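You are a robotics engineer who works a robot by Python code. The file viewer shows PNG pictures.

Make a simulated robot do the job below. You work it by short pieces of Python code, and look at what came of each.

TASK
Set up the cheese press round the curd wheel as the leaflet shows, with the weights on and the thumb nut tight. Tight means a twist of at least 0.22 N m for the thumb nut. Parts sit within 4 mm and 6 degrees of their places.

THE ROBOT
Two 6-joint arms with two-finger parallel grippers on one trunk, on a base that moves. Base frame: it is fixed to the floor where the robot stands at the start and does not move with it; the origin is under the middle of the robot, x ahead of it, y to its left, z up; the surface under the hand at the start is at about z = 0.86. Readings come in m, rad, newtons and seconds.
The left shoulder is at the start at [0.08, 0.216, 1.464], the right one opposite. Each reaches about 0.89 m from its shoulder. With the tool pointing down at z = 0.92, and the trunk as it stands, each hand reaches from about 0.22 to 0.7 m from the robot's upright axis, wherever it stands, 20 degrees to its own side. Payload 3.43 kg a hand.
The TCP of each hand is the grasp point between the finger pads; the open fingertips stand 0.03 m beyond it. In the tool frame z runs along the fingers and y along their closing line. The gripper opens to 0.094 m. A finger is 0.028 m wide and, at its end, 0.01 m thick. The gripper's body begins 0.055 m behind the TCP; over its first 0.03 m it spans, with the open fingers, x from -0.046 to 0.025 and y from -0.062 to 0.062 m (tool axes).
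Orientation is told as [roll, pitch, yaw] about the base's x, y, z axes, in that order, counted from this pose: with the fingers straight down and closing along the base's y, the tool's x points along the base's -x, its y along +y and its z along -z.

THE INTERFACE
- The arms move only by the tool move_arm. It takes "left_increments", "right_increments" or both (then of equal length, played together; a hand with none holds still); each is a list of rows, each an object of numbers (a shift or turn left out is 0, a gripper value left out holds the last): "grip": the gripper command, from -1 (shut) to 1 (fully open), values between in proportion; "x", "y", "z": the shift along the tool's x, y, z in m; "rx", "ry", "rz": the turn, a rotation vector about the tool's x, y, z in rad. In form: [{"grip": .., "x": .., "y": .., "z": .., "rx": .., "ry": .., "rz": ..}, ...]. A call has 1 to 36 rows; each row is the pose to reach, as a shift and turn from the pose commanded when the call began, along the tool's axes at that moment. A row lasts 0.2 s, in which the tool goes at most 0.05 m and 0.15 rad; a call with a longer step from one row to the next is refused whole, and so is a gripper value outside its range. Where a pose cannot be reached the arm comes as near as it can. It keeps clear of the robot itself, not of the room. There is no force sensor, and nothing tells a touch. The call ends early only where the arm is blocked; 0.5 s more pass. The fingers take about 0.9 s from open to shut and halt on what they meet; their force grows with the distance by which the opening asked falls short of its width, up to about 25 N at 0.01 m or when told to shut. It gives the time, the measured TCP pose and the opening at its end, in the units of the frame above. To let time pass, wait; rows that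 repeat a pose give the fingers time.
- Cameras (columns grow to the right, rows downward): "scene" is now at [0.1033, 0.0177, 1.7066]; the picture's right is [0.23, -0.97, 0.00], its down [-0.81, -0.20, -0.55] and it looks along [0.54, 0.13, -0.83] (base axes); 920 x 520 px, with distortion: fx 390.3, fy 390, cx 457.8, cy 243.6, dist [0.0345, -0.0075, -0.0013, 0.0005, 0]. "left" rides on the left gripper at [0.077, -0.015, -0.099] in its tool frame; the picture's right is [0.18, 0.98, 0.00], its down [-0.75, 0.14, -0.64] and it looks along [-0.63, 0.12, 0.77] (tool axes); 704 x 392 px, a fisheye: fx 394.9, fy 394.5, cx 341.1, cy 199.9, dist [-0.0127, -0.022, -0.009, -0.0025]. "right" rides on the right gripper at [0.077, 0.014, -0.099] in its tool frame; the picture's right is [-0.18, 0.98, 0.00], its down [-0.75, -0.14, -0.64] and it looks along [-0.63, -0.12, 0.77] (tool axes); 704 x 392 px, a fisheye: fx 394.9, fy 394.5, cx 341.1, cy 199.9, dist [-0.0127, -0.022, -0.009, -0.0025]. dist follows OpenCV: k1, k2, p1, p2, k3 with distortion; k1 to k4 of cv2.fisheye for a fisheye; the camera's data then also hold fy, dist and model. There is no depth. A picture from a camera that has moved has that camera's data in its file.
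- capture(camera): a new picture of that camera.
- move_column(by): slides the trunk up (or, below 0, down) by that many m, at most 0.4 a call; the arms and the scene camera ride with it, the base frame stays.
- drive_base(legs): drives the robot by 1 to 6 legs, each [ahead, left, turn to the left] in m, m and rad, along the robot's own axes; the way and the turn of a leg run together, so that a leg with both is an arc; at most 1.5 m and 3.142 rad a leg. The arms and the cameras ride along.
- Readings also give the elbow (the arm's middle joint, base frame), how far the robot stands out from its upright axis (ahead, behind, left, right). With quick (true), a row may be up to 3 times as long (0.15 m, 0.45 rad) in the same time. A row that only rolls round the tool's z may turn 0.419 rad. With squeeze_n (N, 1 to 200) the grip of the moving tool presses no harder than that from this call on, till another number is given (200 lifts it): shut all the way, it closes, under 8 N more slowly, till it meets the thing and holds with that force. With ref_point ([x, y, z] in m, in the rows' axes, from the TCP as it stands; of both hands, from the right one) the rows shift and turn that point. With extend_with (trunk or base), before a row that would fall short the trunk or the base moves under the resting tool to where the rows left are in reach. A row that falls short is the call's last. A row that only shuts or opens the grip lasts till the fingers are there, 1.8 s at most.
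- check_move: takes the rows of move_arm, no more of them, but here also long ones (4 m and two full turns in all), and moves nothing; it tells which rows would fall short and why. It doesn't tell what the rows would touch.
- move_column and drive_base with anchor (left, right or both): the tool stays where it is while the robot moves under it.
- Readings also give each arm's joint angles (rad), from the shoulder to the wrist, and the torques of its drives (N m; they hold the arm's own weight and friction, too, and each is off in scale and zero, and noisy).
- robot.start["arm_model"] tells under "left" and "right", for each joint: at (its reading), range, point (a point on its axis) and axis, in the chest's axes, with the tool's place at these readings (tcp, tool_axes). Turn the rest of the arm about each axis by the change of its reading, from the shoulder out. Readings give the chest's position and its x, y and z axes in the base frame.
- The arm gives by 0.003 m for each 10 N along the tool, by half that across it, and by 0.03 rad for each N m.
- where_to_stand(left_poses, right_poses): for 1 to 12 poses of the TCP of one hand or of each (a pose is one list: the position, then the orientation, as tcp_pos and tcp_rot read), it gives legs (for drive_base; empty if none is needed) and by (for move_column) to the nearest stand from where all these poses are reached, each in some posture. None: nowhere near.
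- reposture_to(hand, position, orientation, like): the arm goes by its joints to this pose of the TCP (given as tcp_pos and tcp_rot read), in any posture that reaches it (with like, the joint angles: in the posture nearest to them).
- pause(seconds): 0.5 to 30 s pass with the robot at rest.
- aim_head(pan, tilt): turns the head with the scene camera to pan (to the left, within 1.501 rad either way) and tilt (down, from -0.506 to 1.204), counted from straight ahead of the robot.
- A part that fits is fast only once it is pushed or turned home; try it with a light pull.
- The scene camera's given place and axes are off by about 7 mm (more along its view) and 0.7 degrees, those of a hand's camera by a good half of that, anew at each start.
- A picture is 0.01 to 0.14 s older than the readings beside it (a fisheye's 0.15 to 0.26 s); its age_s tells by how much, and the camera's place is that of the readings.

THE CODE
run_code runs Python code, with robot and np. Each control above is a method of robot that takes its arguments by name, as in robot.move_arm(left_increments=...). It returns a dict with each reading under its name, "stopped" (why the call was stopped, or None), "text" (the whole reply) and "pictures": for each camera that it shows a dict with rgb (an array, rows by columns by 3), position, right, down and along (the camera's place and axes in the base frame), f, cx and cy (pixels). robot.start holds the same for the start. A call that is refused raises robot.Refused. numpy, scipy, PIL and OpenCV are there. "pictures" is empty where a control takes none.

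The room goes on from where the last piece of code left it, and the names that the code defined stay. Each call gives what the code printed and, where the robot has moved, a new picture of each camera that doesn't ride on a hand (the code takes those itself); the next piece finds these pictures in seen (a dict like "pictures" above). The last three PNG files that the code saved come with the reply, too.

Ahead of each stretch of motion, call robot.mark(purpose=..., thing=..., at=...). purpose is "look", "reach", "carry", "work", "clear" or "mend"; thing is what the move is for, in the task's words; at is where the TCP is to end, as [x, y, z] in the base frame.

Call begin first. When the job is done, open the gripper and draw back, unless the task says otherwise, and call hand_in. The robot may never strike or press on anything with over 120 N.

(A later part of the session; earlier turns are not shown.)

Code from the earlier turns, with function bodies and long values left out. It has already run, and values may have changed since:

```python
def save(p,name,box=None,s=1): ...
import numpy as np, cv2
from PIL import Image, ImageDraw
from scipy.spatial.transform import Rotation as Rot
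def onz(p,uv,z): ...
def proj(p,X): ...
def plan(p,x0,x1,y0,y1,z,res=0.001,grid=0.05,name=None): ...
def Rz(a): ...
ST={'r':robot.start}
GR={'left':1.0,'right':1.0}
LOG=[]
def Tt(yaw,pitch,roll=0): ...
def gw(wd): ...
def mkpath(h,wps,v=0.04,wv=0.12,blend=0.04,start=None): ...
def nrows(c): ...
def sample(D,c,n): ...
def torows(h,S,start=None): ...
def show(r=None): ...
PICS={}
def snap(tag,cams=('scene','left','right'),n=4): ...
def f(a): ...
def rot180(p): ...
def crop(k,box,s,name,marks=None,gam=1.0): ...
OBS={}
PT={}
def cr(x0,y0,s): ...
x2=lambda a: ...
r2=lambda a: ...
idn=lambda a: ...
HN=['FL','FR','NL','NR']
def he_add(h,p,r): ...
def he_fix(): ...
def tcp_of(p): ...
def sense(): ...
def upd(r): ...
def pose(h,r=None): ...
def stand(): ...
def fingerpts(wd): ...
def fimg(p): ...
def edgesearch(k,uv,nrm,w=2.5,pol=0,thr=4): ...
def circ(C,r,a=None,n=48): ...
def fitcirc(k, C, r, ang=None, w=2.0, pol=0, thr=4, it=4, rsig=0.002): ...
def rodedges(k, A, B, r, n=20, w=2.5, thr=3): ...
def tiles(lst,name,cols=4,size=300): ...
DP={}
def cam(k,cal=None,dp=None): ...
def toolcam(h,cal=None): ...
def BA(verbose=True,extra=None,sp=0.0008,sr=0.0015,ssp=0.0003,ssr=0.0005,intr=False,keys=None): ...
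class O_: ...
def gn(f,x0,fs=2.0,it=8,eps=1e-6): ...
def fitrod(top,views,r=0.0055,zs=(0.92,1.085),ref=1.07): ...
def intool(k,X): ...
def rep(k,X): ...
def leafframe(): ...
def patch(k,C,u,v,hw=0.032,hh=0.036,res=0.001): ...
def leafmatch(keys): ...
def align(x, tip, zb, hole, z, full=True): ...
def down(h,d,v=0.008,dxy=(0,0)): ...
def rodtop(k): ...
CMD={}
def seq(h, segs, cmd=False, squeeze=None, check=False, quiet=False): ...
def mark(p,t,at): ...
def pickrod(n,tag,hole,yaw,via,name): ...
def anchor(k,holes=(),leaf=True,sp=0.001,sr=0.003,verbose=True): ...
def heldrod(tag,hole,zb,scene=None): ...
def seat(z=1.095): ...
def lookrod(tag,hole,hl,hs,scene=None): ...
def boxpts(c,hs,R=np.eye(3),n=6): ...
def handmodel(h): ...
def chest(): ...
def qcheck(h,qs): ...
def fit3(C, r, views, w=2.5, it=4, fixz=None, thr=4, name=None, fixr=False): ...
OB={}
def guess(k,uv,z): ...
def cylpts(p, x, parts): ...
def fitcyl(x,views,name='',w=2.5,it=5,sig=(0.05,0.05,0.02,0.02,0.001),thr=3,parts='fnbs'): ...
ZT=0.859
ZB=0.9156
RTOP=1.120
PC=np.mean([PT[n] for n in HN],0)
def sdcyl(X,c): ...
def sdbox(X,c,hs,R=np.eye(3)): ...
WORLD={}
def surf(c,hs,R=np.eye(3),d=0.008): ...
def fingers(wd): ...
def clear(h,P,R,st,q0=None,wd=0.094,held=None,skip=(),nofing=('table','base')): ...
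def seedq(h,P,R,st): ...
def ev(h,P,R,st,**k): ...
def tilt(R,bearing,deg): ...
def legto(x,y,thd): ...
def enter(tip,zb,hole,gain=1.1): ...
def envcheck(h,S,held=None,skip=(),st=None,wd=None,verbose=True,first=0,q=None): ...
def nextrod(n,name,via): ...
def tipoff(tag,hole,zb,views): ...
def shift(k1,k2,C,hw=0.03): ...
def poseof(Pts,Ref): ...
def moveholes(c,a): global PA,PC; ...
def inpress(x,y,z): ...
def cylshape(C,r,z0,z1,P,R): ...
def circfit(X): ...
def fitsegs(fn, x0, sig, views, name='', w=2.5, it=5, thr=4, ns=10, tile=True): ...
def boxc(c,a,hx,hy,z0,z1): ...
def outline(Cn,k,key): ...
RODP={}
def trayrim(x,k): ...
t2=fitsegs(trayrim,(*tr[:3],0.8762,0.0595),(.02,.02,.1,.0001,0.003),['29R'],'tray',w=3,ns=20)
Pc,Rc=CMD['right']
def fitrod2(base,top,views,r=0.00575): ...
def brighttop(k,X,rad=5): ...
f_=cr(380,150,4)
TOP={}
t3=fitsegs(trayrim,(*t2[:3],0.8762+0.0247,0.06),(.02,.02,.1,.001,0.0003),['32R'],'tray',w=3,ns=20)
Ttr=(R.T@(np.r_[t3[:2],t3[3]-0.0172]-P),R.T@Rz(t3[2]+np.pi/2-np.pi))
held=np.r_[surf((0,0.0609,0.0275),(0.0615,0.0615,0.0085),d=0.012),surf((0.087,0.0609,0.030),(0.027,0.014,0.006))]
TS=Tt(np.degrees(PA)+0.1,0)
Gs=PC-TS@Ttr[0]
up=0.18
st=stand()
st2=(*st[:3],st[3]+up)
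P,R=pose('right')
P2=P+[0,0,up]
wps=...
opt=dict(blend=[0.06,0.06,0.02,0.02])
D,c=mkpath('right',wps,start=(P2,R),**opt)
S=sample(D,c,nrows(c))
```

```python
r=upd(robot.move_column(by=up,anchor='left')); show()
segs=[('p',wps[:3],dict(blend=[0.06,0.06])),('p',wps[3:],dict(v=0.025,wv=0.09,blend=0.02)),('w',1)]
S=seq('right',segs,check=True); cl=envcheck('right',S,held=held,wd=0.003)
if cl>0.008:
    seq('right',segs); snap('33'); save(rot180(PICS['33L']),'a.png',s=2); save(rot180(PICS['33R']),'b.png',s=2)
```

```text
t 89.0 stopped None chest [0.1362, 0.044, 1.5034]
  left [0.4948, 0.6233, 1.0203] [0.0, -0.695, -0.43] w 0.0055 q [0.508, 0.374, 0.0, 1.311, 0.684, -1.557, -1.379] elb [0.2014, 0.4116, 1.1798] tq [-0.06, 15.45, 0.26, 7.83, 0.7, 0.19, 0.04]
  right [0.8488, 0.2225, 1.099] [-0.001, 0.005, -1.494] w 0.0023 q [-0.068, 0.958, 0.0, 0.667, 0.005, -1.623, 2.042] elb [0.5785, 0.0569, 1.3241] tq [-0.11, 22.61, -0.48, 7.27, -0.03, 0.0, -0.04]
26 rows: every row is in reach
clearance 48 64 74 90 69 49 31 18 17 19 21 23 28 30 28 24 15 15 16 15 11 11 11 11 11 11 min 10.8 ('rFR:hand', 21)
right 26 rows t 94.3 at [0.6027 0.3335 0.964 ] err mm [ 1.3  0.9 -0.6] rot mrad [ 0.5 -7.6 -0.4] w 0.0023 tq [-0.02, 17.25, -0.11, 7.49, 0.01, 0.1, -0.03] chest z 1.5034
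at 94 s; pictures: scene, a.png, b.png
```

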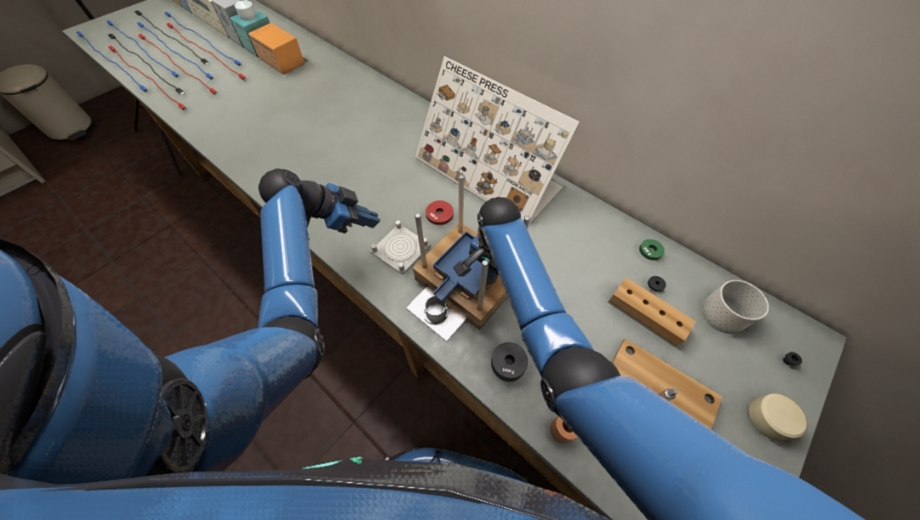

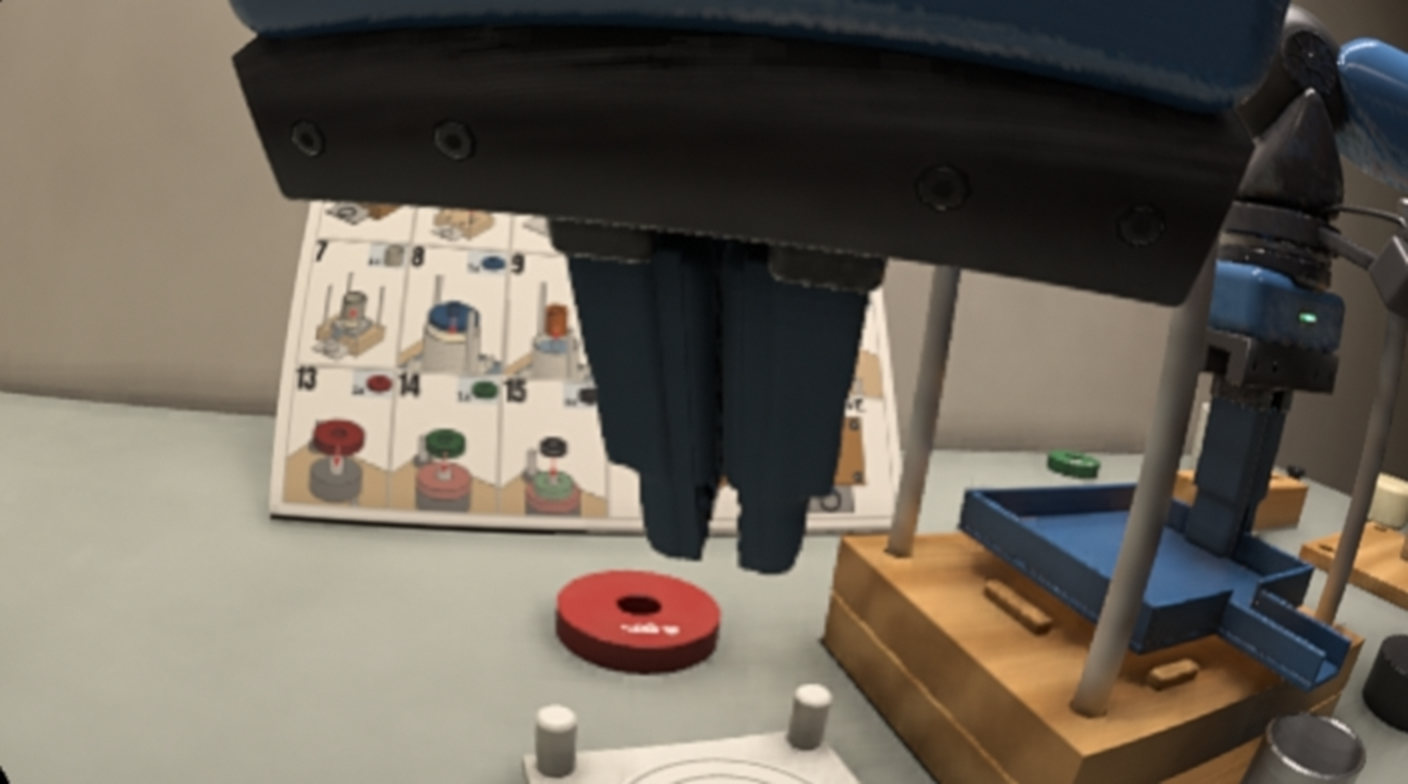

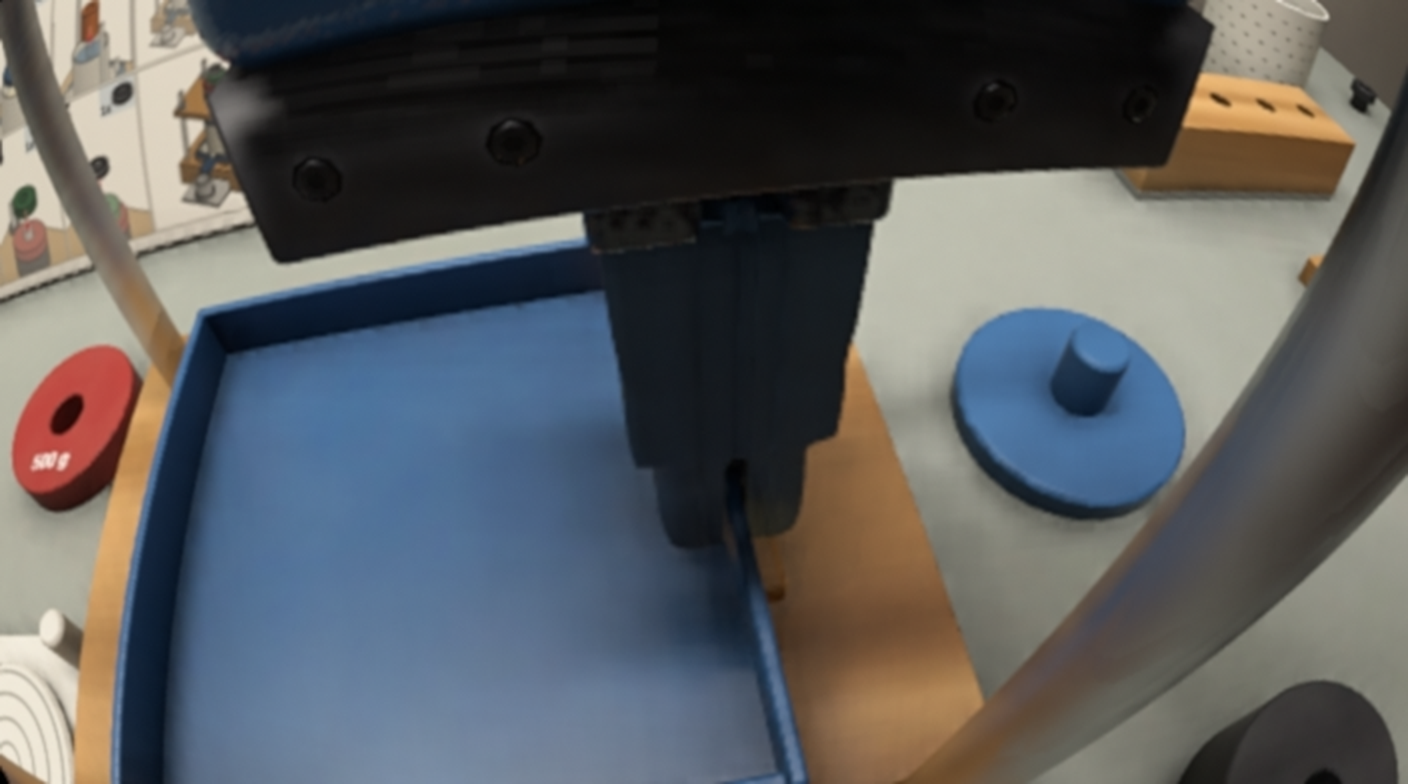

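```python
anchor('33L'); anchor('33S'); TL=[]
def trayseg(x,k):
    Cn=boxc(x[:2],x[2],0.0615,0.0615,x[3],x[3]+0.0172)  # 0:FL 1:FR 2:NR 3:NL, +4 top
    if k[-1]=='L': return [(Cn[0],Cn[3]),(Cn[0],Cn[4]),(Cn[4],Cn[4]+(Cn[5]-Cn[4])*0.6),(Cn[3],Cn[3]+(Cn[2]-Cn[3])*0.35),(Cn[6],Cn[6]+(Cn[5]-Cn[6])*0.3)]
    return [(Cn[4],Cn[7]),(Cn[3],Cn[3]+(Cn[2]-Cn[3])*0.35),(Cn[2],Cn[2]+(Cn[3]-Cn[2])*0.35),(Cn[4],Cn[4]+(Cn[5]-Cn[4])*0.2)]
t4=fitsegs(trayseg,(0.6013,0.3944,0.02,0.928),(.02,.02,.1,.003),['33L','33S'],'tray',w=3,ns=14)
def ledges(x,k):
    o=[]
    for cx_,cy_,hx,hy in ((0,0.0675,0.02,0.003),(0,-0.0675,0.02,0.003),(0.0675,0,0.003,0.02),(-0.0675,0.041,0.003,0.0115),(-0.0675,-0.041,0.003,0.0115)):
        Cn=boxc(x[:2]+Rz(x[2])[:2,:2]@[cx_,cy_],x[2],hx,hy,ZB,ZB+x[3]); o.append(Cn)
    return np.vstack(o)
LG=ledges(np.r_[PC[:2],PA,0.005],None)
Image.fromarray(crop('33L',(20,20,260,160),6,None,np.r_[proj(cam('33L'),LG[[0,1,2,3,4,5,6,7,24,25,26,27,28,29,30,31]]),proj(cam('33L'),boxc(t4[:2],t4[2],0.0615,0.0615,t4[3],t4[3]+0.0172))])[::-1,::-1]).save('b.png'); tiles(TL,'a.png',2,600)
print(t4[:2]-PC[:2],t4[2]-PA)
```

```text
33L anchored on 6 [] [ 0.6 -0.3  0.6  1.   1.  -1.3] res px 0.07
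33S anchored on 17 [] [ 0.   0.1  0.1 -0.3  0.1  0.2] res px 0.09
tray     [0.6    0.3917 0.0859 0.9312] rms 0.56 [('33L', 58), ('33S', 51)]
[ 0.     -0.0018] 0.06594837441448105
at 94 s; pictures: b.png, a.png
```

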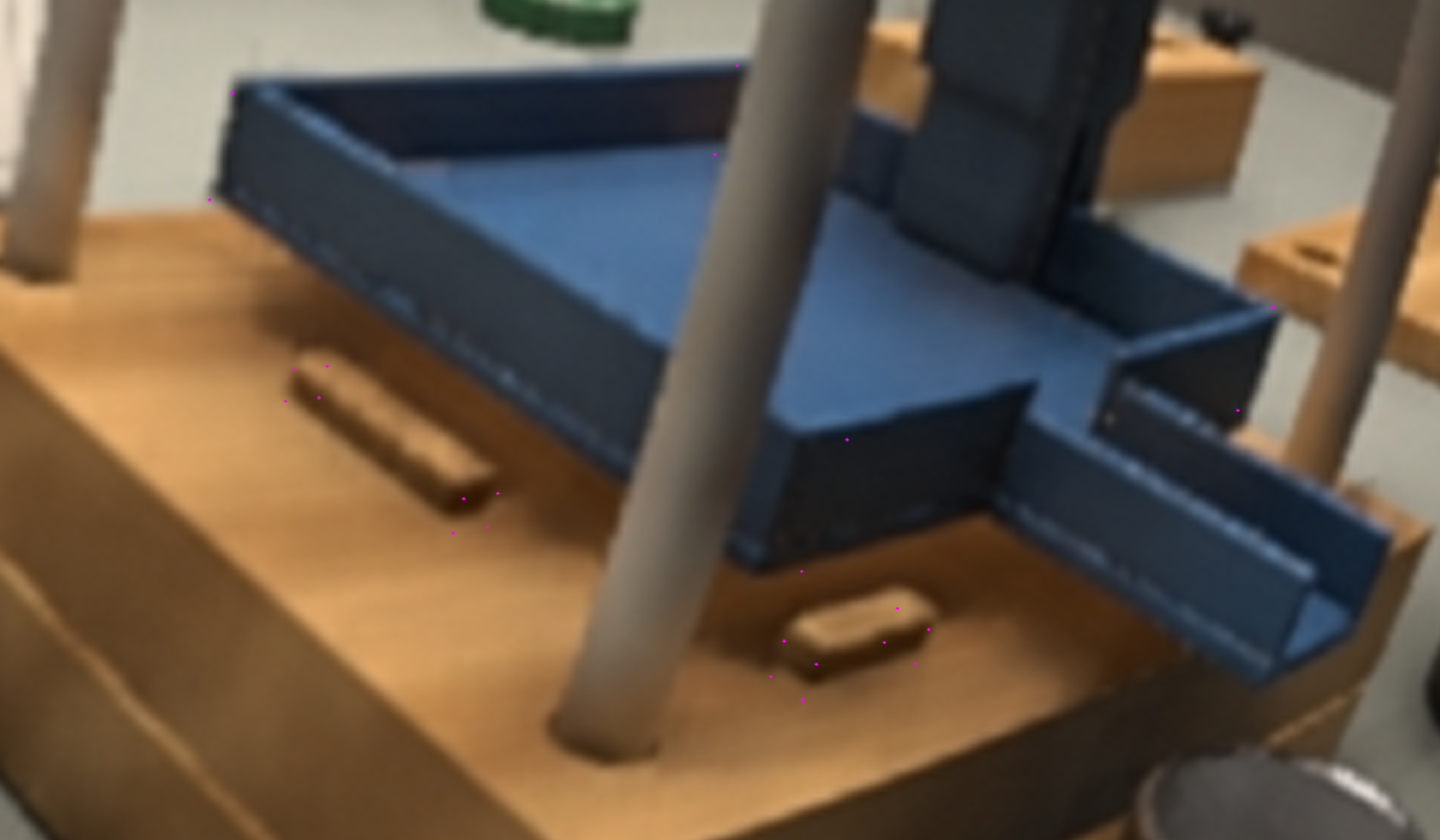

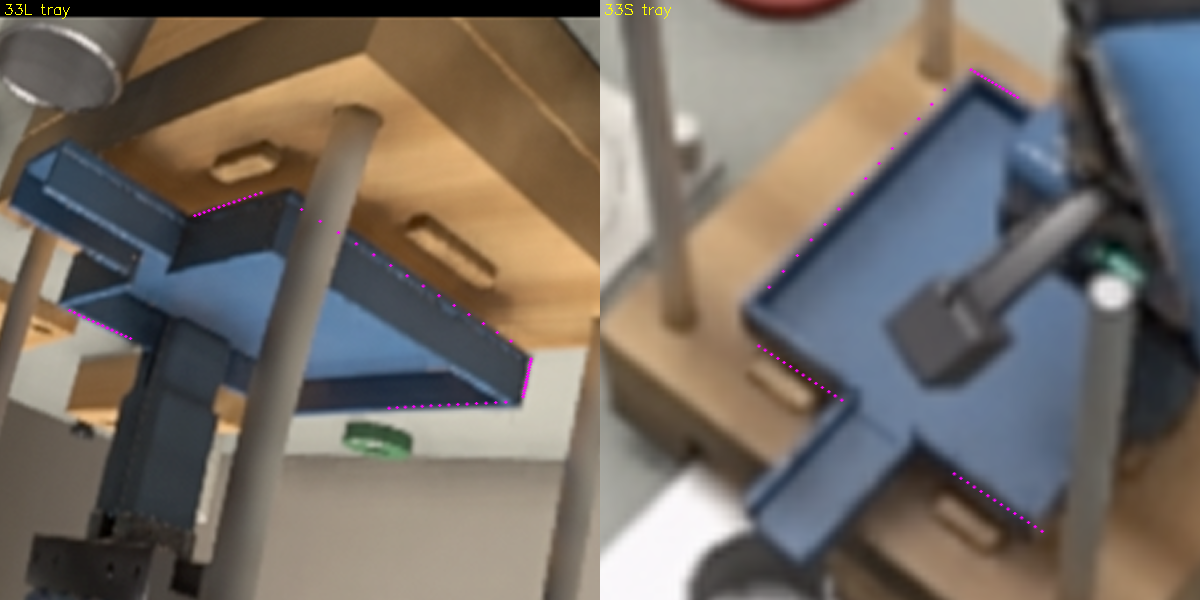

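```python
f_=lambda a:np.array([260,160])-(np.array(a,float)+1)/6
BF=np.array([inpress(-0.02,0.0705,ZB),inpress(-0.0705,0.0525,ZB),PT['NL2'],PT['FL2'],inpress(-0.088,-0.105,ZB)])
UB=f_([(457,513),(815,681),(603,733),(40,275),(1430,525)])
k='33L'; L=[(n,v) for (kk,n),v in OBS.items() if kk==k and n in PT]; X=np.r_[BF,[PT[n] for n,v in L]]; U=np.r_[UB,[v[0] for n,v in L]]; Sg=np.r_[[0.5]*5,[0.3]*len(L)]
o=gn(lambda d:np.r_[d/np.array([.002]*3+[.004]*3),((proj(cam(k,None,{k:d}),X)-U)/Sg[:,None]).ravel()],DP[k]); DP[k]=o.x; print(o.x*1000,(proj(cam(k),X)-U).round(1).tolist())
UT=f_([(237,80),(217,192),(797,432),(755,573),(1281,311)])
def ft(x): return np.r_[((proj(cam(k),boxc(x[:2],x[2],0.0615,0.0615,x[3],x[3]+0.0172)[[4,0,7,3,6]])-UT)/0.5).ravel(),(x[3]-0.928)/0.0015]
o=gn(ft,(0.6013,0.3944,0.02,0.928)); t4=o.x; print(t4,o.fun.round(1),(t4[:2]-PC[:2])*1000)
crop('33S',(420,225,510,315),11,'a.png',np.r_[proj(cam('33S'),boxc(t4[:2],t4[2],0.0615,0.0615,t4[3],t4[3]+0.0172)),proj(cam('33S'),LG[24:])]);
```

```text
[ 1.2541 -2.4569  0.5036 -3.1416 -0.372  -0.0835] [[-0.0, -1.8], [1.2, -1.2], [-1.0, 0.4], [0.1, 1.4], [-0.0, 0.5], [-0.1, 0.0], [-0.1, -0.1], [0.1, 0.0], [0.0, -0.0], [0.1, 0.0], [0.0, 0.1]]
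[0.5993 0.3926 0.0148 0.9299] [ 0.1 -2.2  0.9  0.1 -0.7  0.5  0.1  3.3 -0.3 -3.2  1.3] [-0.6733 -0.9496]
at 94 s; pictures: a.png
```

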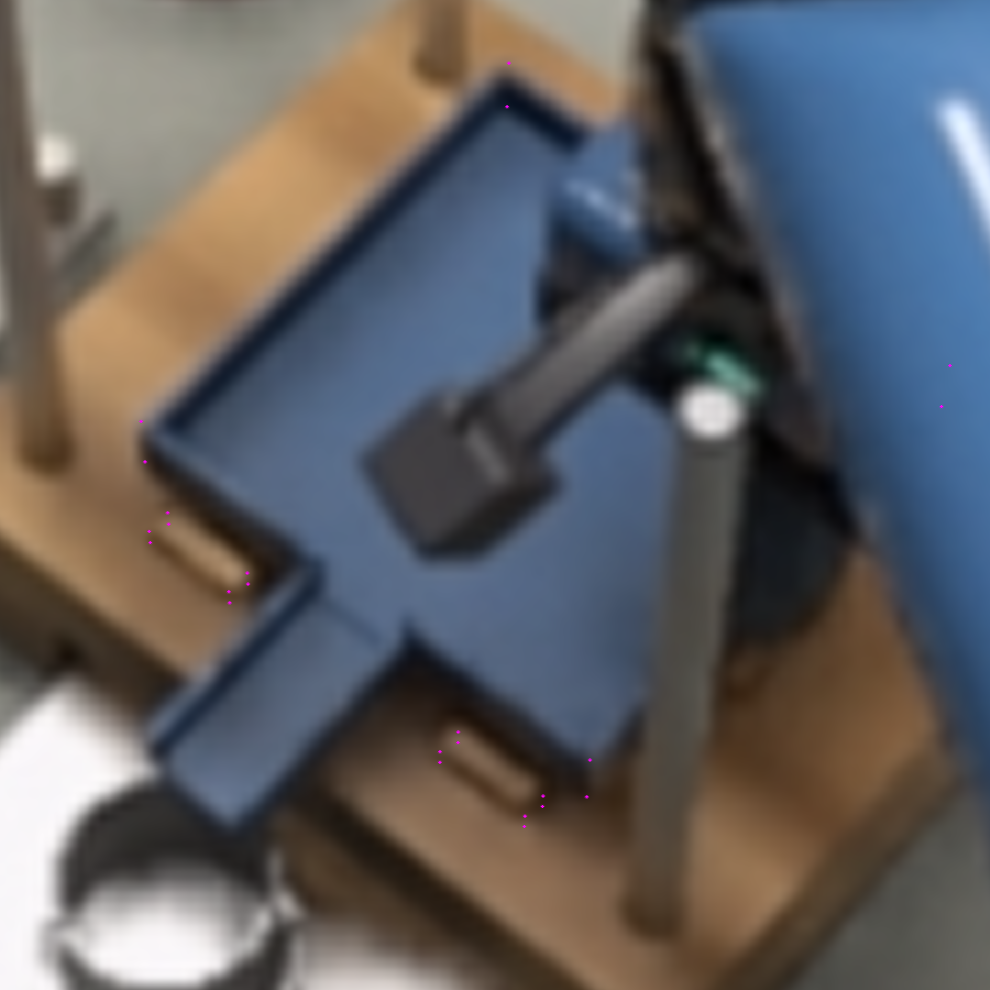

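```python
Pc,Rc=CMD['right']; seq('right',[('p',[(Pc+[-0.0003,0,-0.0135],Rc)],dict(v=0.005)),('w',1)],cmd=True)
snap('34'); Image.fromarray(crop('34L',(20,20,260,160),6,None)[::-1,::-1]).save('a.png'); save(rot180(PICS['34R']),'b.png',s=2)
```

```text
right 5 rows t 95.3 at [0.6022 0.3334 0.955 ] err mm [1.1 0.8 3.9] rot mrad [ 0.6 -6.4  0.3] w 0.0023 tq [-0.22, 13.86, -0.38, 4.61, 0.2, 0.42, -0.01] chest z 1.5027
at 95 s; pictures: scene, a.png, b.png
```

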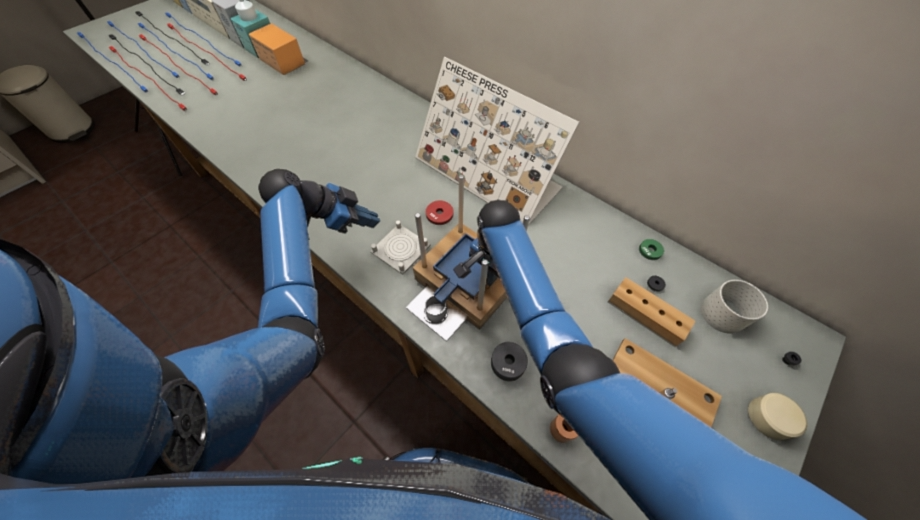

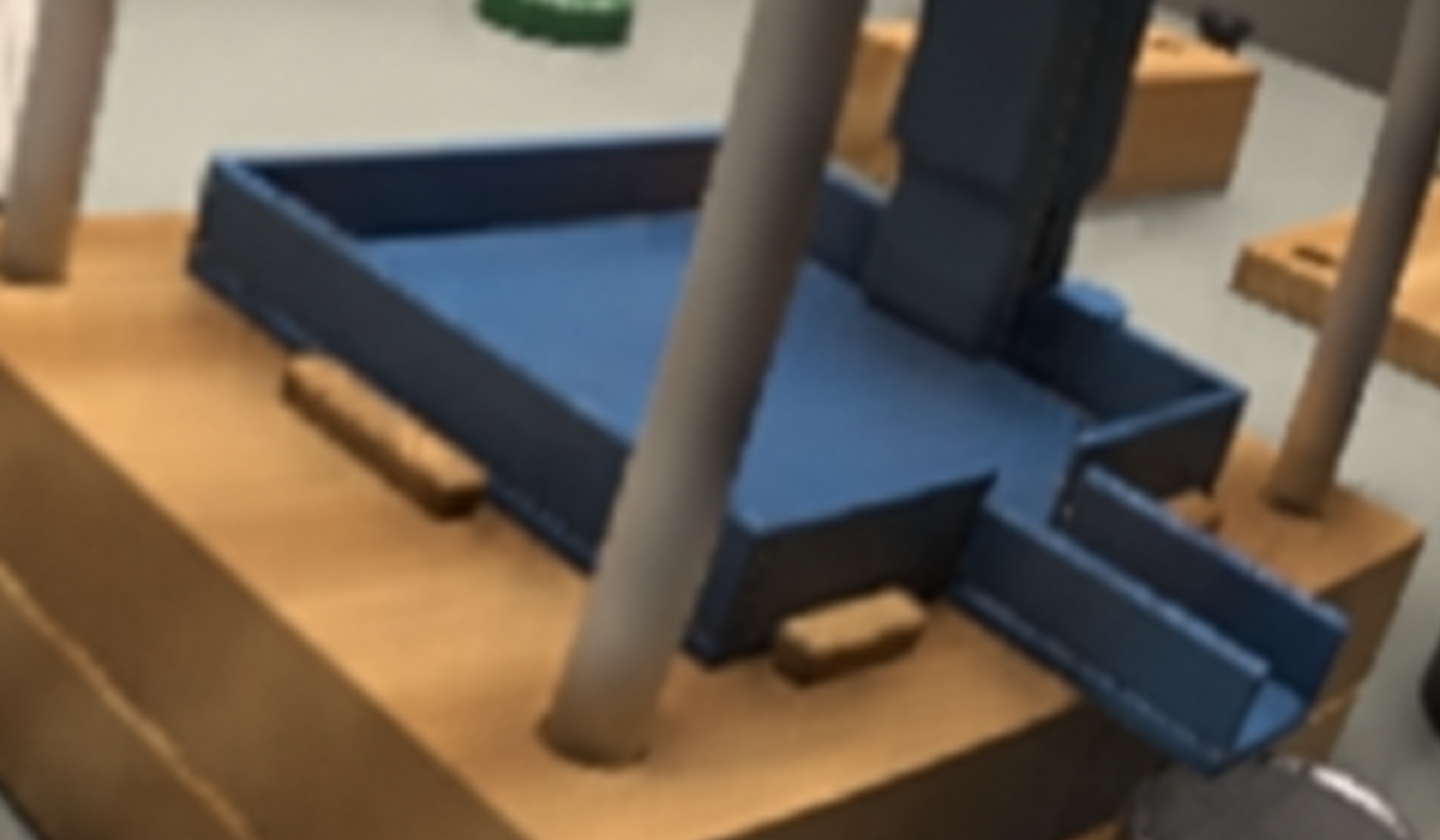

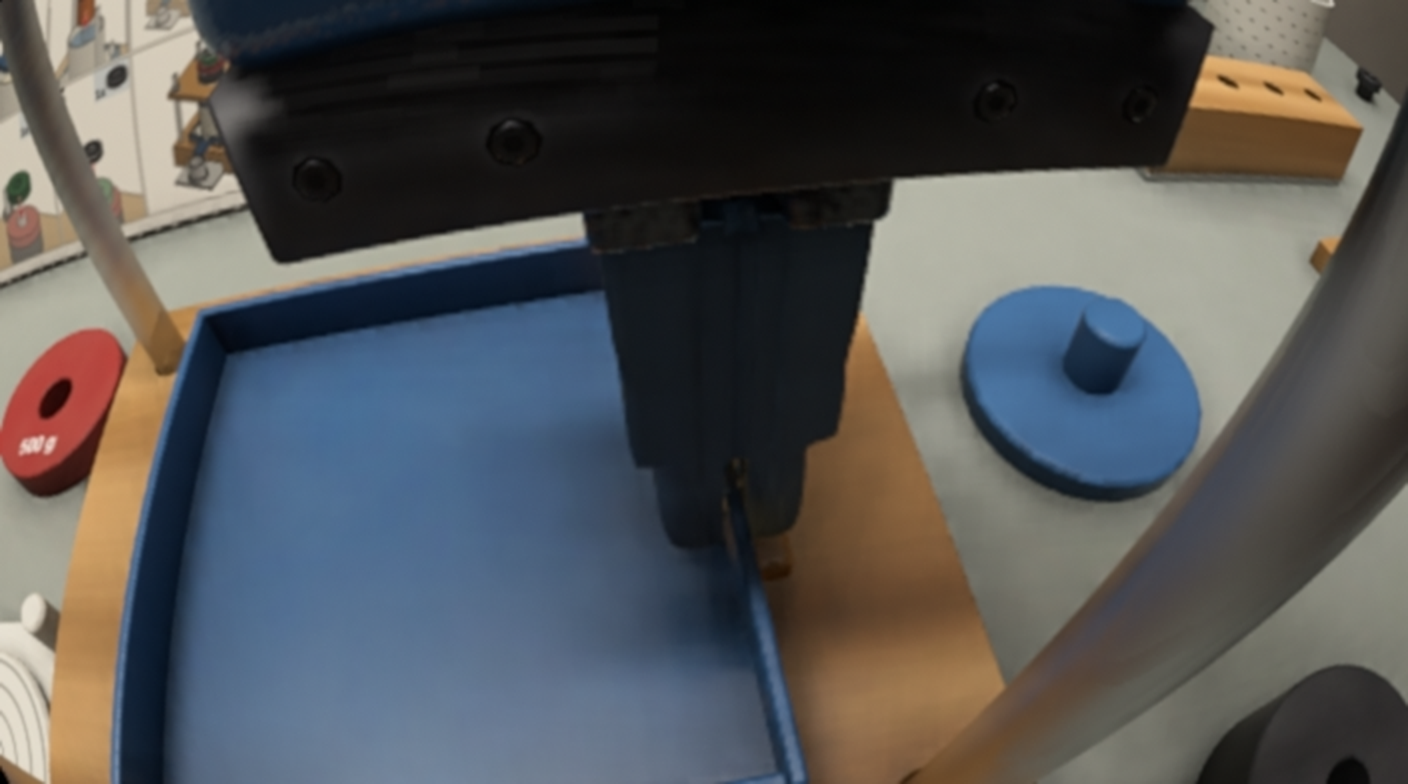

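```python
TL=[]
for n,C in dict(pFL=(0.5928,0.6406),pFR=(0.599,0.5462),pNR=(0.505,0.539),pNL=(0.499,0.633)).items():
    V={'pFL':['3S','29S','5L','29L','26R'],'pFR':['3S','5L','29L'],'pNR':['3S','29S','26R','27R'],'pNL':['3S','29S','26R','0L']}[n]
    OB[n]=fitcyl((*C,0.888,0.0062,0.865),V,n,sig=(.01,.01,.004,.001,.003),parts='fs',w=3)
tiles(TL,'a.png',6,250); TL=[]
pc,pa=poseof([OB[n] for n in ('pFL','pFR','pNL','pNR')],np.array([(1,1),(1,-1),(-1,1),(-1,-1)])*0.047); print(pc,pa,[np.linalg.norm(OB[n][:2]-pc).round(4) for n in ('pFL','pFR','pNL','pNR')])
Image.fromarray(plan(cam('3S'),0.47,0.63,0.51,0.67,0.865,0.0002,0.01)).save('b.png')
Image.fromarray(crop('26R',(540,110,704,280),6,None)[::-1,::-1]).save('c.png')
```

```text
pFL      [0.593  0.6392 0.888  0.0066 0.865 ] rms 0.42 [('3S', 35), ('29S', 34), ('5L', 35), ('29L', 35), ('26R', 16)]
pFR      [0.5988 0.5452 0.8892 0.0064 0.865 ] rms 0.32 [('3S', 34), ('5L', 35), ('29L', 35)]
pNR      [0.504  0.5366 0.8918 0.006  0.865 ] rms 0.49 [('3S', 35), ('29S', 36), ('26R', 15), ('27R', 23)]
pNL      [0.4972 0.6299 0.8919 0.0062 0.865 ] rms 0.35 [('3S', 35), ('29S', 34), ('26R', 26), ('0L', 33)]
[0.5482 0.5877] 0.08074457318468808 [np.float64(0.0682), np.float64(0.0661), np.float64(0.0662), np.float64(0.0676)]
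at 95 s; pictures: a.png, b.png, c.png
```

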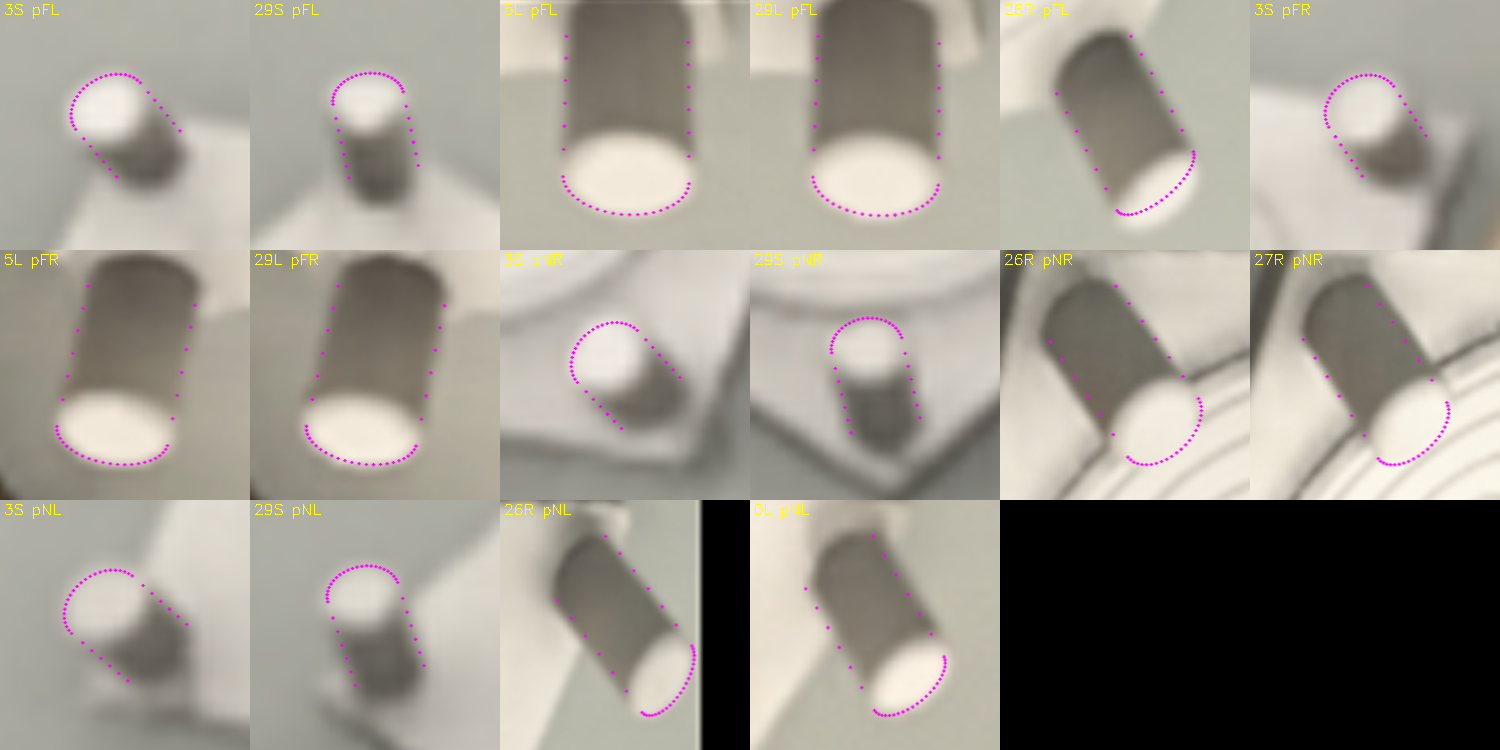

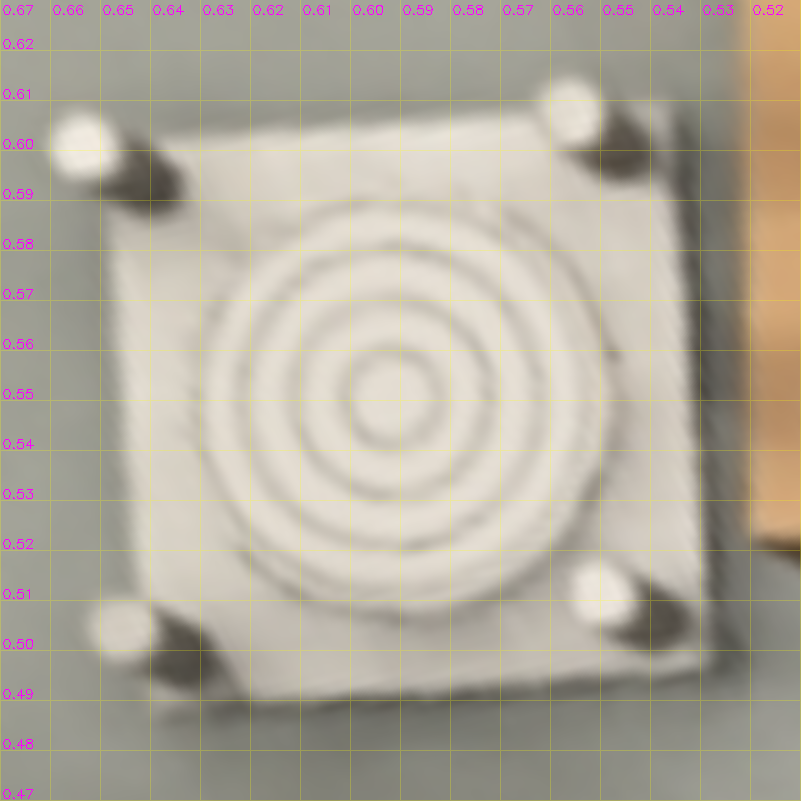

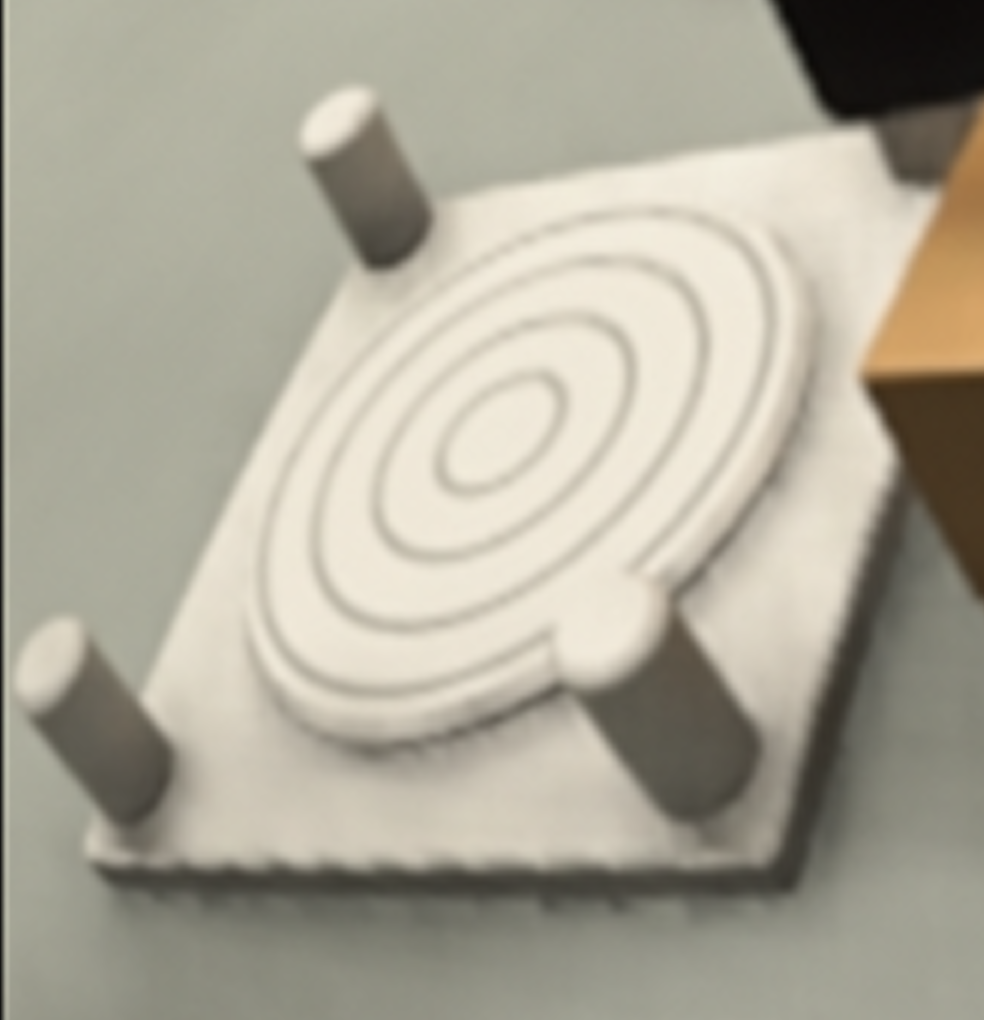

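```python
pc=np.array([0.5487,0.5886]); pa=0.075
WORLD['tray']=('b',np.r_[PC[:2],0.924],np.array([0.0615,0.0615,0.0088]),Rz(PA)); WORLD['plate']=('b',np.r_[pc,0.8745],np.array([0.057,0.057,0.015]),Rz(pa))
def postgrip(c,a,ztop,pitch,dyaw=45):
    R=Tt(np.degrees(a)+dyaw,pitch); post=np.r_[c+Rz(a)[:2,:2]@[-0.047,0.047],ztop-0.0125]; fw=Rz(a+np.radians(dyaw))[:,0]
    return post-0.003*fw-R@[0.0135,0,0.03],R
for pitch,dyaw in ((25,45),(30,45),(35,45),(30,55),(25,60),(35,55)):
    Gp,TPk=postgrip(pc,pa,0.889,pitch,dyaw); Gq,TPs=postgrip(PC[:2],PA,0.9487,pitch,dyaw)
    o=ev('left',Gq,TPs,stand(),wd=0.026,skip=('tray',)); o2=ev('left',Gp,TPk,stand(),wd=0.03,skip=('plate',)); o3=ev('left',Gq+[0,0,0.215],TPs,stand(),wd=0.013)
    print(pitch,dyaw,Gp,Gq,[(round(a['clr']*1000),a['who'],a['ok']) for a in (o,o2,o3)])
```

```text
25 45 [0.4961 0.6293 0.9094] [0.5497 0.4371 0.9691] [(6, 'rNL:fing/held', np.True_), (73, 'rNL:hand', np.True_), (38, 'rNL:fing/held', np.False_)]
30 45 [0.4942 0.6272 0.9092] [0.5477 0.435  0.9689] [(6, 'rNL:fing/held', np.True_), (68, 'base:hand', np.True_), (38, 'rNL:fing/held', np.True_)]
35 45 [0.4923 0.625  0.9088] [0.5457 0.433  0.9685] [(6, 'rNL:fing/held', np.True_), (63, 'base:hand', np.True_), (38, 'rNL:fing/held', np.True_)]
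30 55 [0.4951 0.6265 0.9092] [0.5486 0.4343 0.9689] [(5, 'rNL:fing/held', np.True_), (58, 'rNL:hand', np.True_), (40, 'rNL:fing/held', np.True_)]
25 60 [0.4968 0.6288 0.9094] [0.5504 0.4365 0.9691] [(4, 'rNL:fing/held', np.True_), (53, 'rNL:hand', np.True_), (40, 'rNL:fing/held', np.False_)]
35 55 [0.4936 0.6241 0.9088] [0.547  0.432  0.9685] [(6, 'rNL:fing/held', np.True_), (56, 'rNL:hand', np.True_), (40, 'rNL:fing/held', np.True_)]
at 95 s; pictures: none, as the robot has not moved
```

```python
src16='''
def expand(h,segs,cmd):
    st=CMD[h] if cmd else pose(h); g0=GR[h]; cur=st; S=[]
    for s in segs:
        if s[0]=='p':
            D,c=mkpath(h,s[1],start=cur,**(s[2] if len(s)>2 else {})); S+=sample(D,c,nrows(c))
        elif s[0]=='g': S.append((cur[0],cur[1],s[1]))
        elif s[0]=='w': S+=[(cur[0],cur[1],GR[h])]*s[1]
        cur=S[-1][:2]; GR[h]=S[-1][2]
    GR[h]=g0; return st,S
def seq2(L,Rr,cmdL=False,cmdR=False,check=False):
    E={'left':expand('left',L,cmdL),'right':expand('right',Rr,cmdR)}; n=max(len(e[1]) for e in E.values())
    SS={h:e[1]+[e[1][-1]]*(n-len(e[1])) for h,e in E.items()}; a={h+'_increments':torows(h,SS[h],E[h][0]) for h in E}
    tx=robot.check_move(**a)['text']
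    if check: print(n,'rows:',tx); return SS
    if 'every row is in reach' not in tx: raise RuntimeError(tx)
    r=upd(robot.move_arm(**a)); LOG.append(r['text'])
    for h in E:
        CMD[h]=SS[h][-1][:2]; GR[h]=SS[h][-1][2]; P,R=pose(h)
        print(h,n,'rows t',r['t'],'at',P,'err mm',np.round((P-CMD[h][0])*1000,1),'rot mrad',np.round(Rot.from_matrix(R@CMD[h][1].T).as_rotvec()*1000,1),'w',r[h+'_gripper_width'],'tq',r[h+'_joint torques'])
    if r['stopped']: print('STOPPED',r['stopped'],r['text'])
    return r
'''
open('seq2.py','w').write(src16); exec(src16)
Gp,TPk=postgrip(pc,pa,0.889,30); prep=Gp+[0,0,0.04]
OB['curd']=np.array([0.7535,-0.2735,0.909,0.039,ZT]); WORLD['curd']=('c',tuple(OB['curd'])); TCu=Tt(-20,0); Gcu=np.r_[OB['curd'][:2],0.909]
Pc,Rc=CMD['right']; Rf=Rot.from_rotvec([0.0005,-0.007,0]).as_matrix(); CMD['right']=(Pc+[0.0012,0.0009,-0.0006],Rf@Rc); Pc,Rc=CMD['right']; Pu=Pc+[0,0,0.004]
Rs=[('p',[(Pu,Rc)],dict(v=0.02)),('g',gw(0.016)),('p',[(np.r_[Pu[:2]-[0.002,0],1.068],TS),((0.605,0.24,1.072),tilt(TS,50,5)),((0.72,-0.02,1.05),tilt(Tt(-12,0),10,7),0.6),(Gcu+[0,0.015,0.10],TCu,1.0),(Gcu+[0,0,0.062],TCu,1.0)],dict(blend=[0.015,0.05,0.1,0.03]))]
Ls=[('w',8),('p',[(prep+[0,0,0.03],TPk,gw(0.03)),(prep,TPk)],dict(blend=0.03)),('w',1)]
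SS=seq2(Ls,Rs,cmdR=True,check=True); c1=envcheck('right',SS['right'],skip=('tray',)); c2=envcheck('left',SS['left'])
```

```text
23 rows: every row is in reach
clearance 11 11 11 11 17 32 35 42 67 100 134 150 123 99 84 83 94 103 85 78 70 46 33 min 10.6 ('rFR:hand', 0)
clearance 100 100 100 100 100 100 100 100 97 94 90 86 82 78 74 71 67 63 60 42 27 27 27 min 27.0 ('plate:fing/held', 20)
at 95 s; pictures: scene
```

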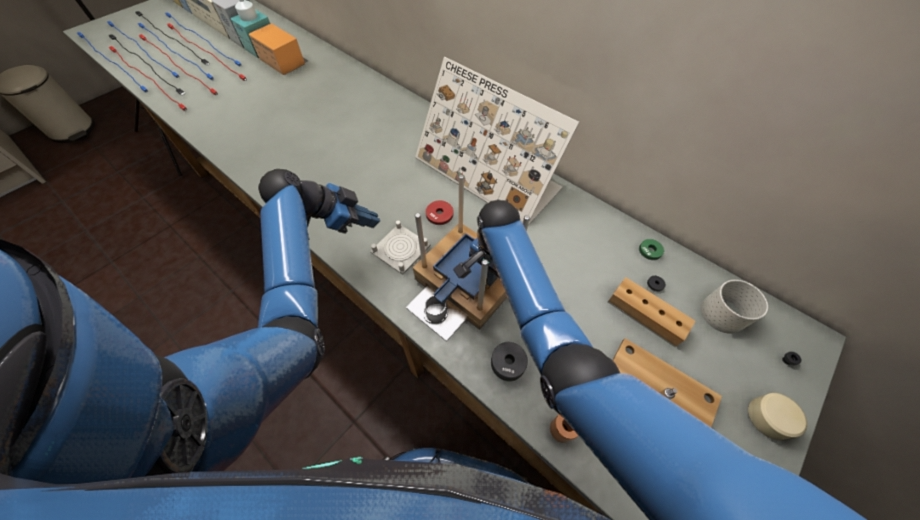

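```python
mark('clear','drip tray',np.r_[Pu[:2],1.068])
seq('right',Rs[:2]+[('p',Rs[2][1][:1],dict(v=0.035))],cmd=True)
snap('35'); Image.fromarray(crop('35L',(20,20,260,160),6,None)[::-1,::-1]).save('a.png')
Rs2=[('p',Rs[2][1][1:],dict(blend=[0.05,0.1,0.03]))]; Ls2=Ls[1:]
SS=seq2(Ls2,Rs2,check=True); c1=envcheck('right',SS['right'],skip=('tray',)); c2=envcheck('left',SS['left'])
if min(c1,c2)>0.012:
    mark('reach','drain plate',Gp); seq2(Ls2,Rs2)
    snap('36'); save(rot180(PICS['36L']),'b.png',s=2); save(rot180(PICS['36R']),'c.png',s=2)
```

```text
right 7 rows t 97.7 at [0.5994 0.333  1.0675] err mm [-1.  -0.6 -0.5] rot mrad [-0.5 -4.9  1.3] w 0.0165 tq [-0.36, 17.59, -0.28, 6.36, -0.04, -0.02, 0.02] chest z 1.5032
18 rows: every row is in reach
clearance 31 33 39 63 95 130 148 126 101 85 83 93 104 85 78 70 47 33 min 31.1 ('rFR:hand', 0)
clearance 97 94 90 86 82 78 74 71 67 63 60 42 27 27 27 27 27 27 min 27.0 ('plate:fing/held', 12)
left 18 rows t 101.7 at [0.4949 0.6263 0.951 ] err mm [ 0.7 -0.9  1.7] rot mrad [-1.6 -5.4  2.5] w 0.0304 tq [0.28, 13.15, 0.36, 7.74, -0.05, 0.62, 0.0]
right 18 rows t 101.7 at [ 0.7506 -0.2758  0.9685] err mm [-2.9 -2.3 -2.5] rot mrad [-2.5  5.7 -6. ] w 0.0932 tq [-0.42, 13.64, -0.39, 7.13, -0.12, 0.01, 0.03]
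at 102 s; pictures: scene, a.png, b.png, c.png
```

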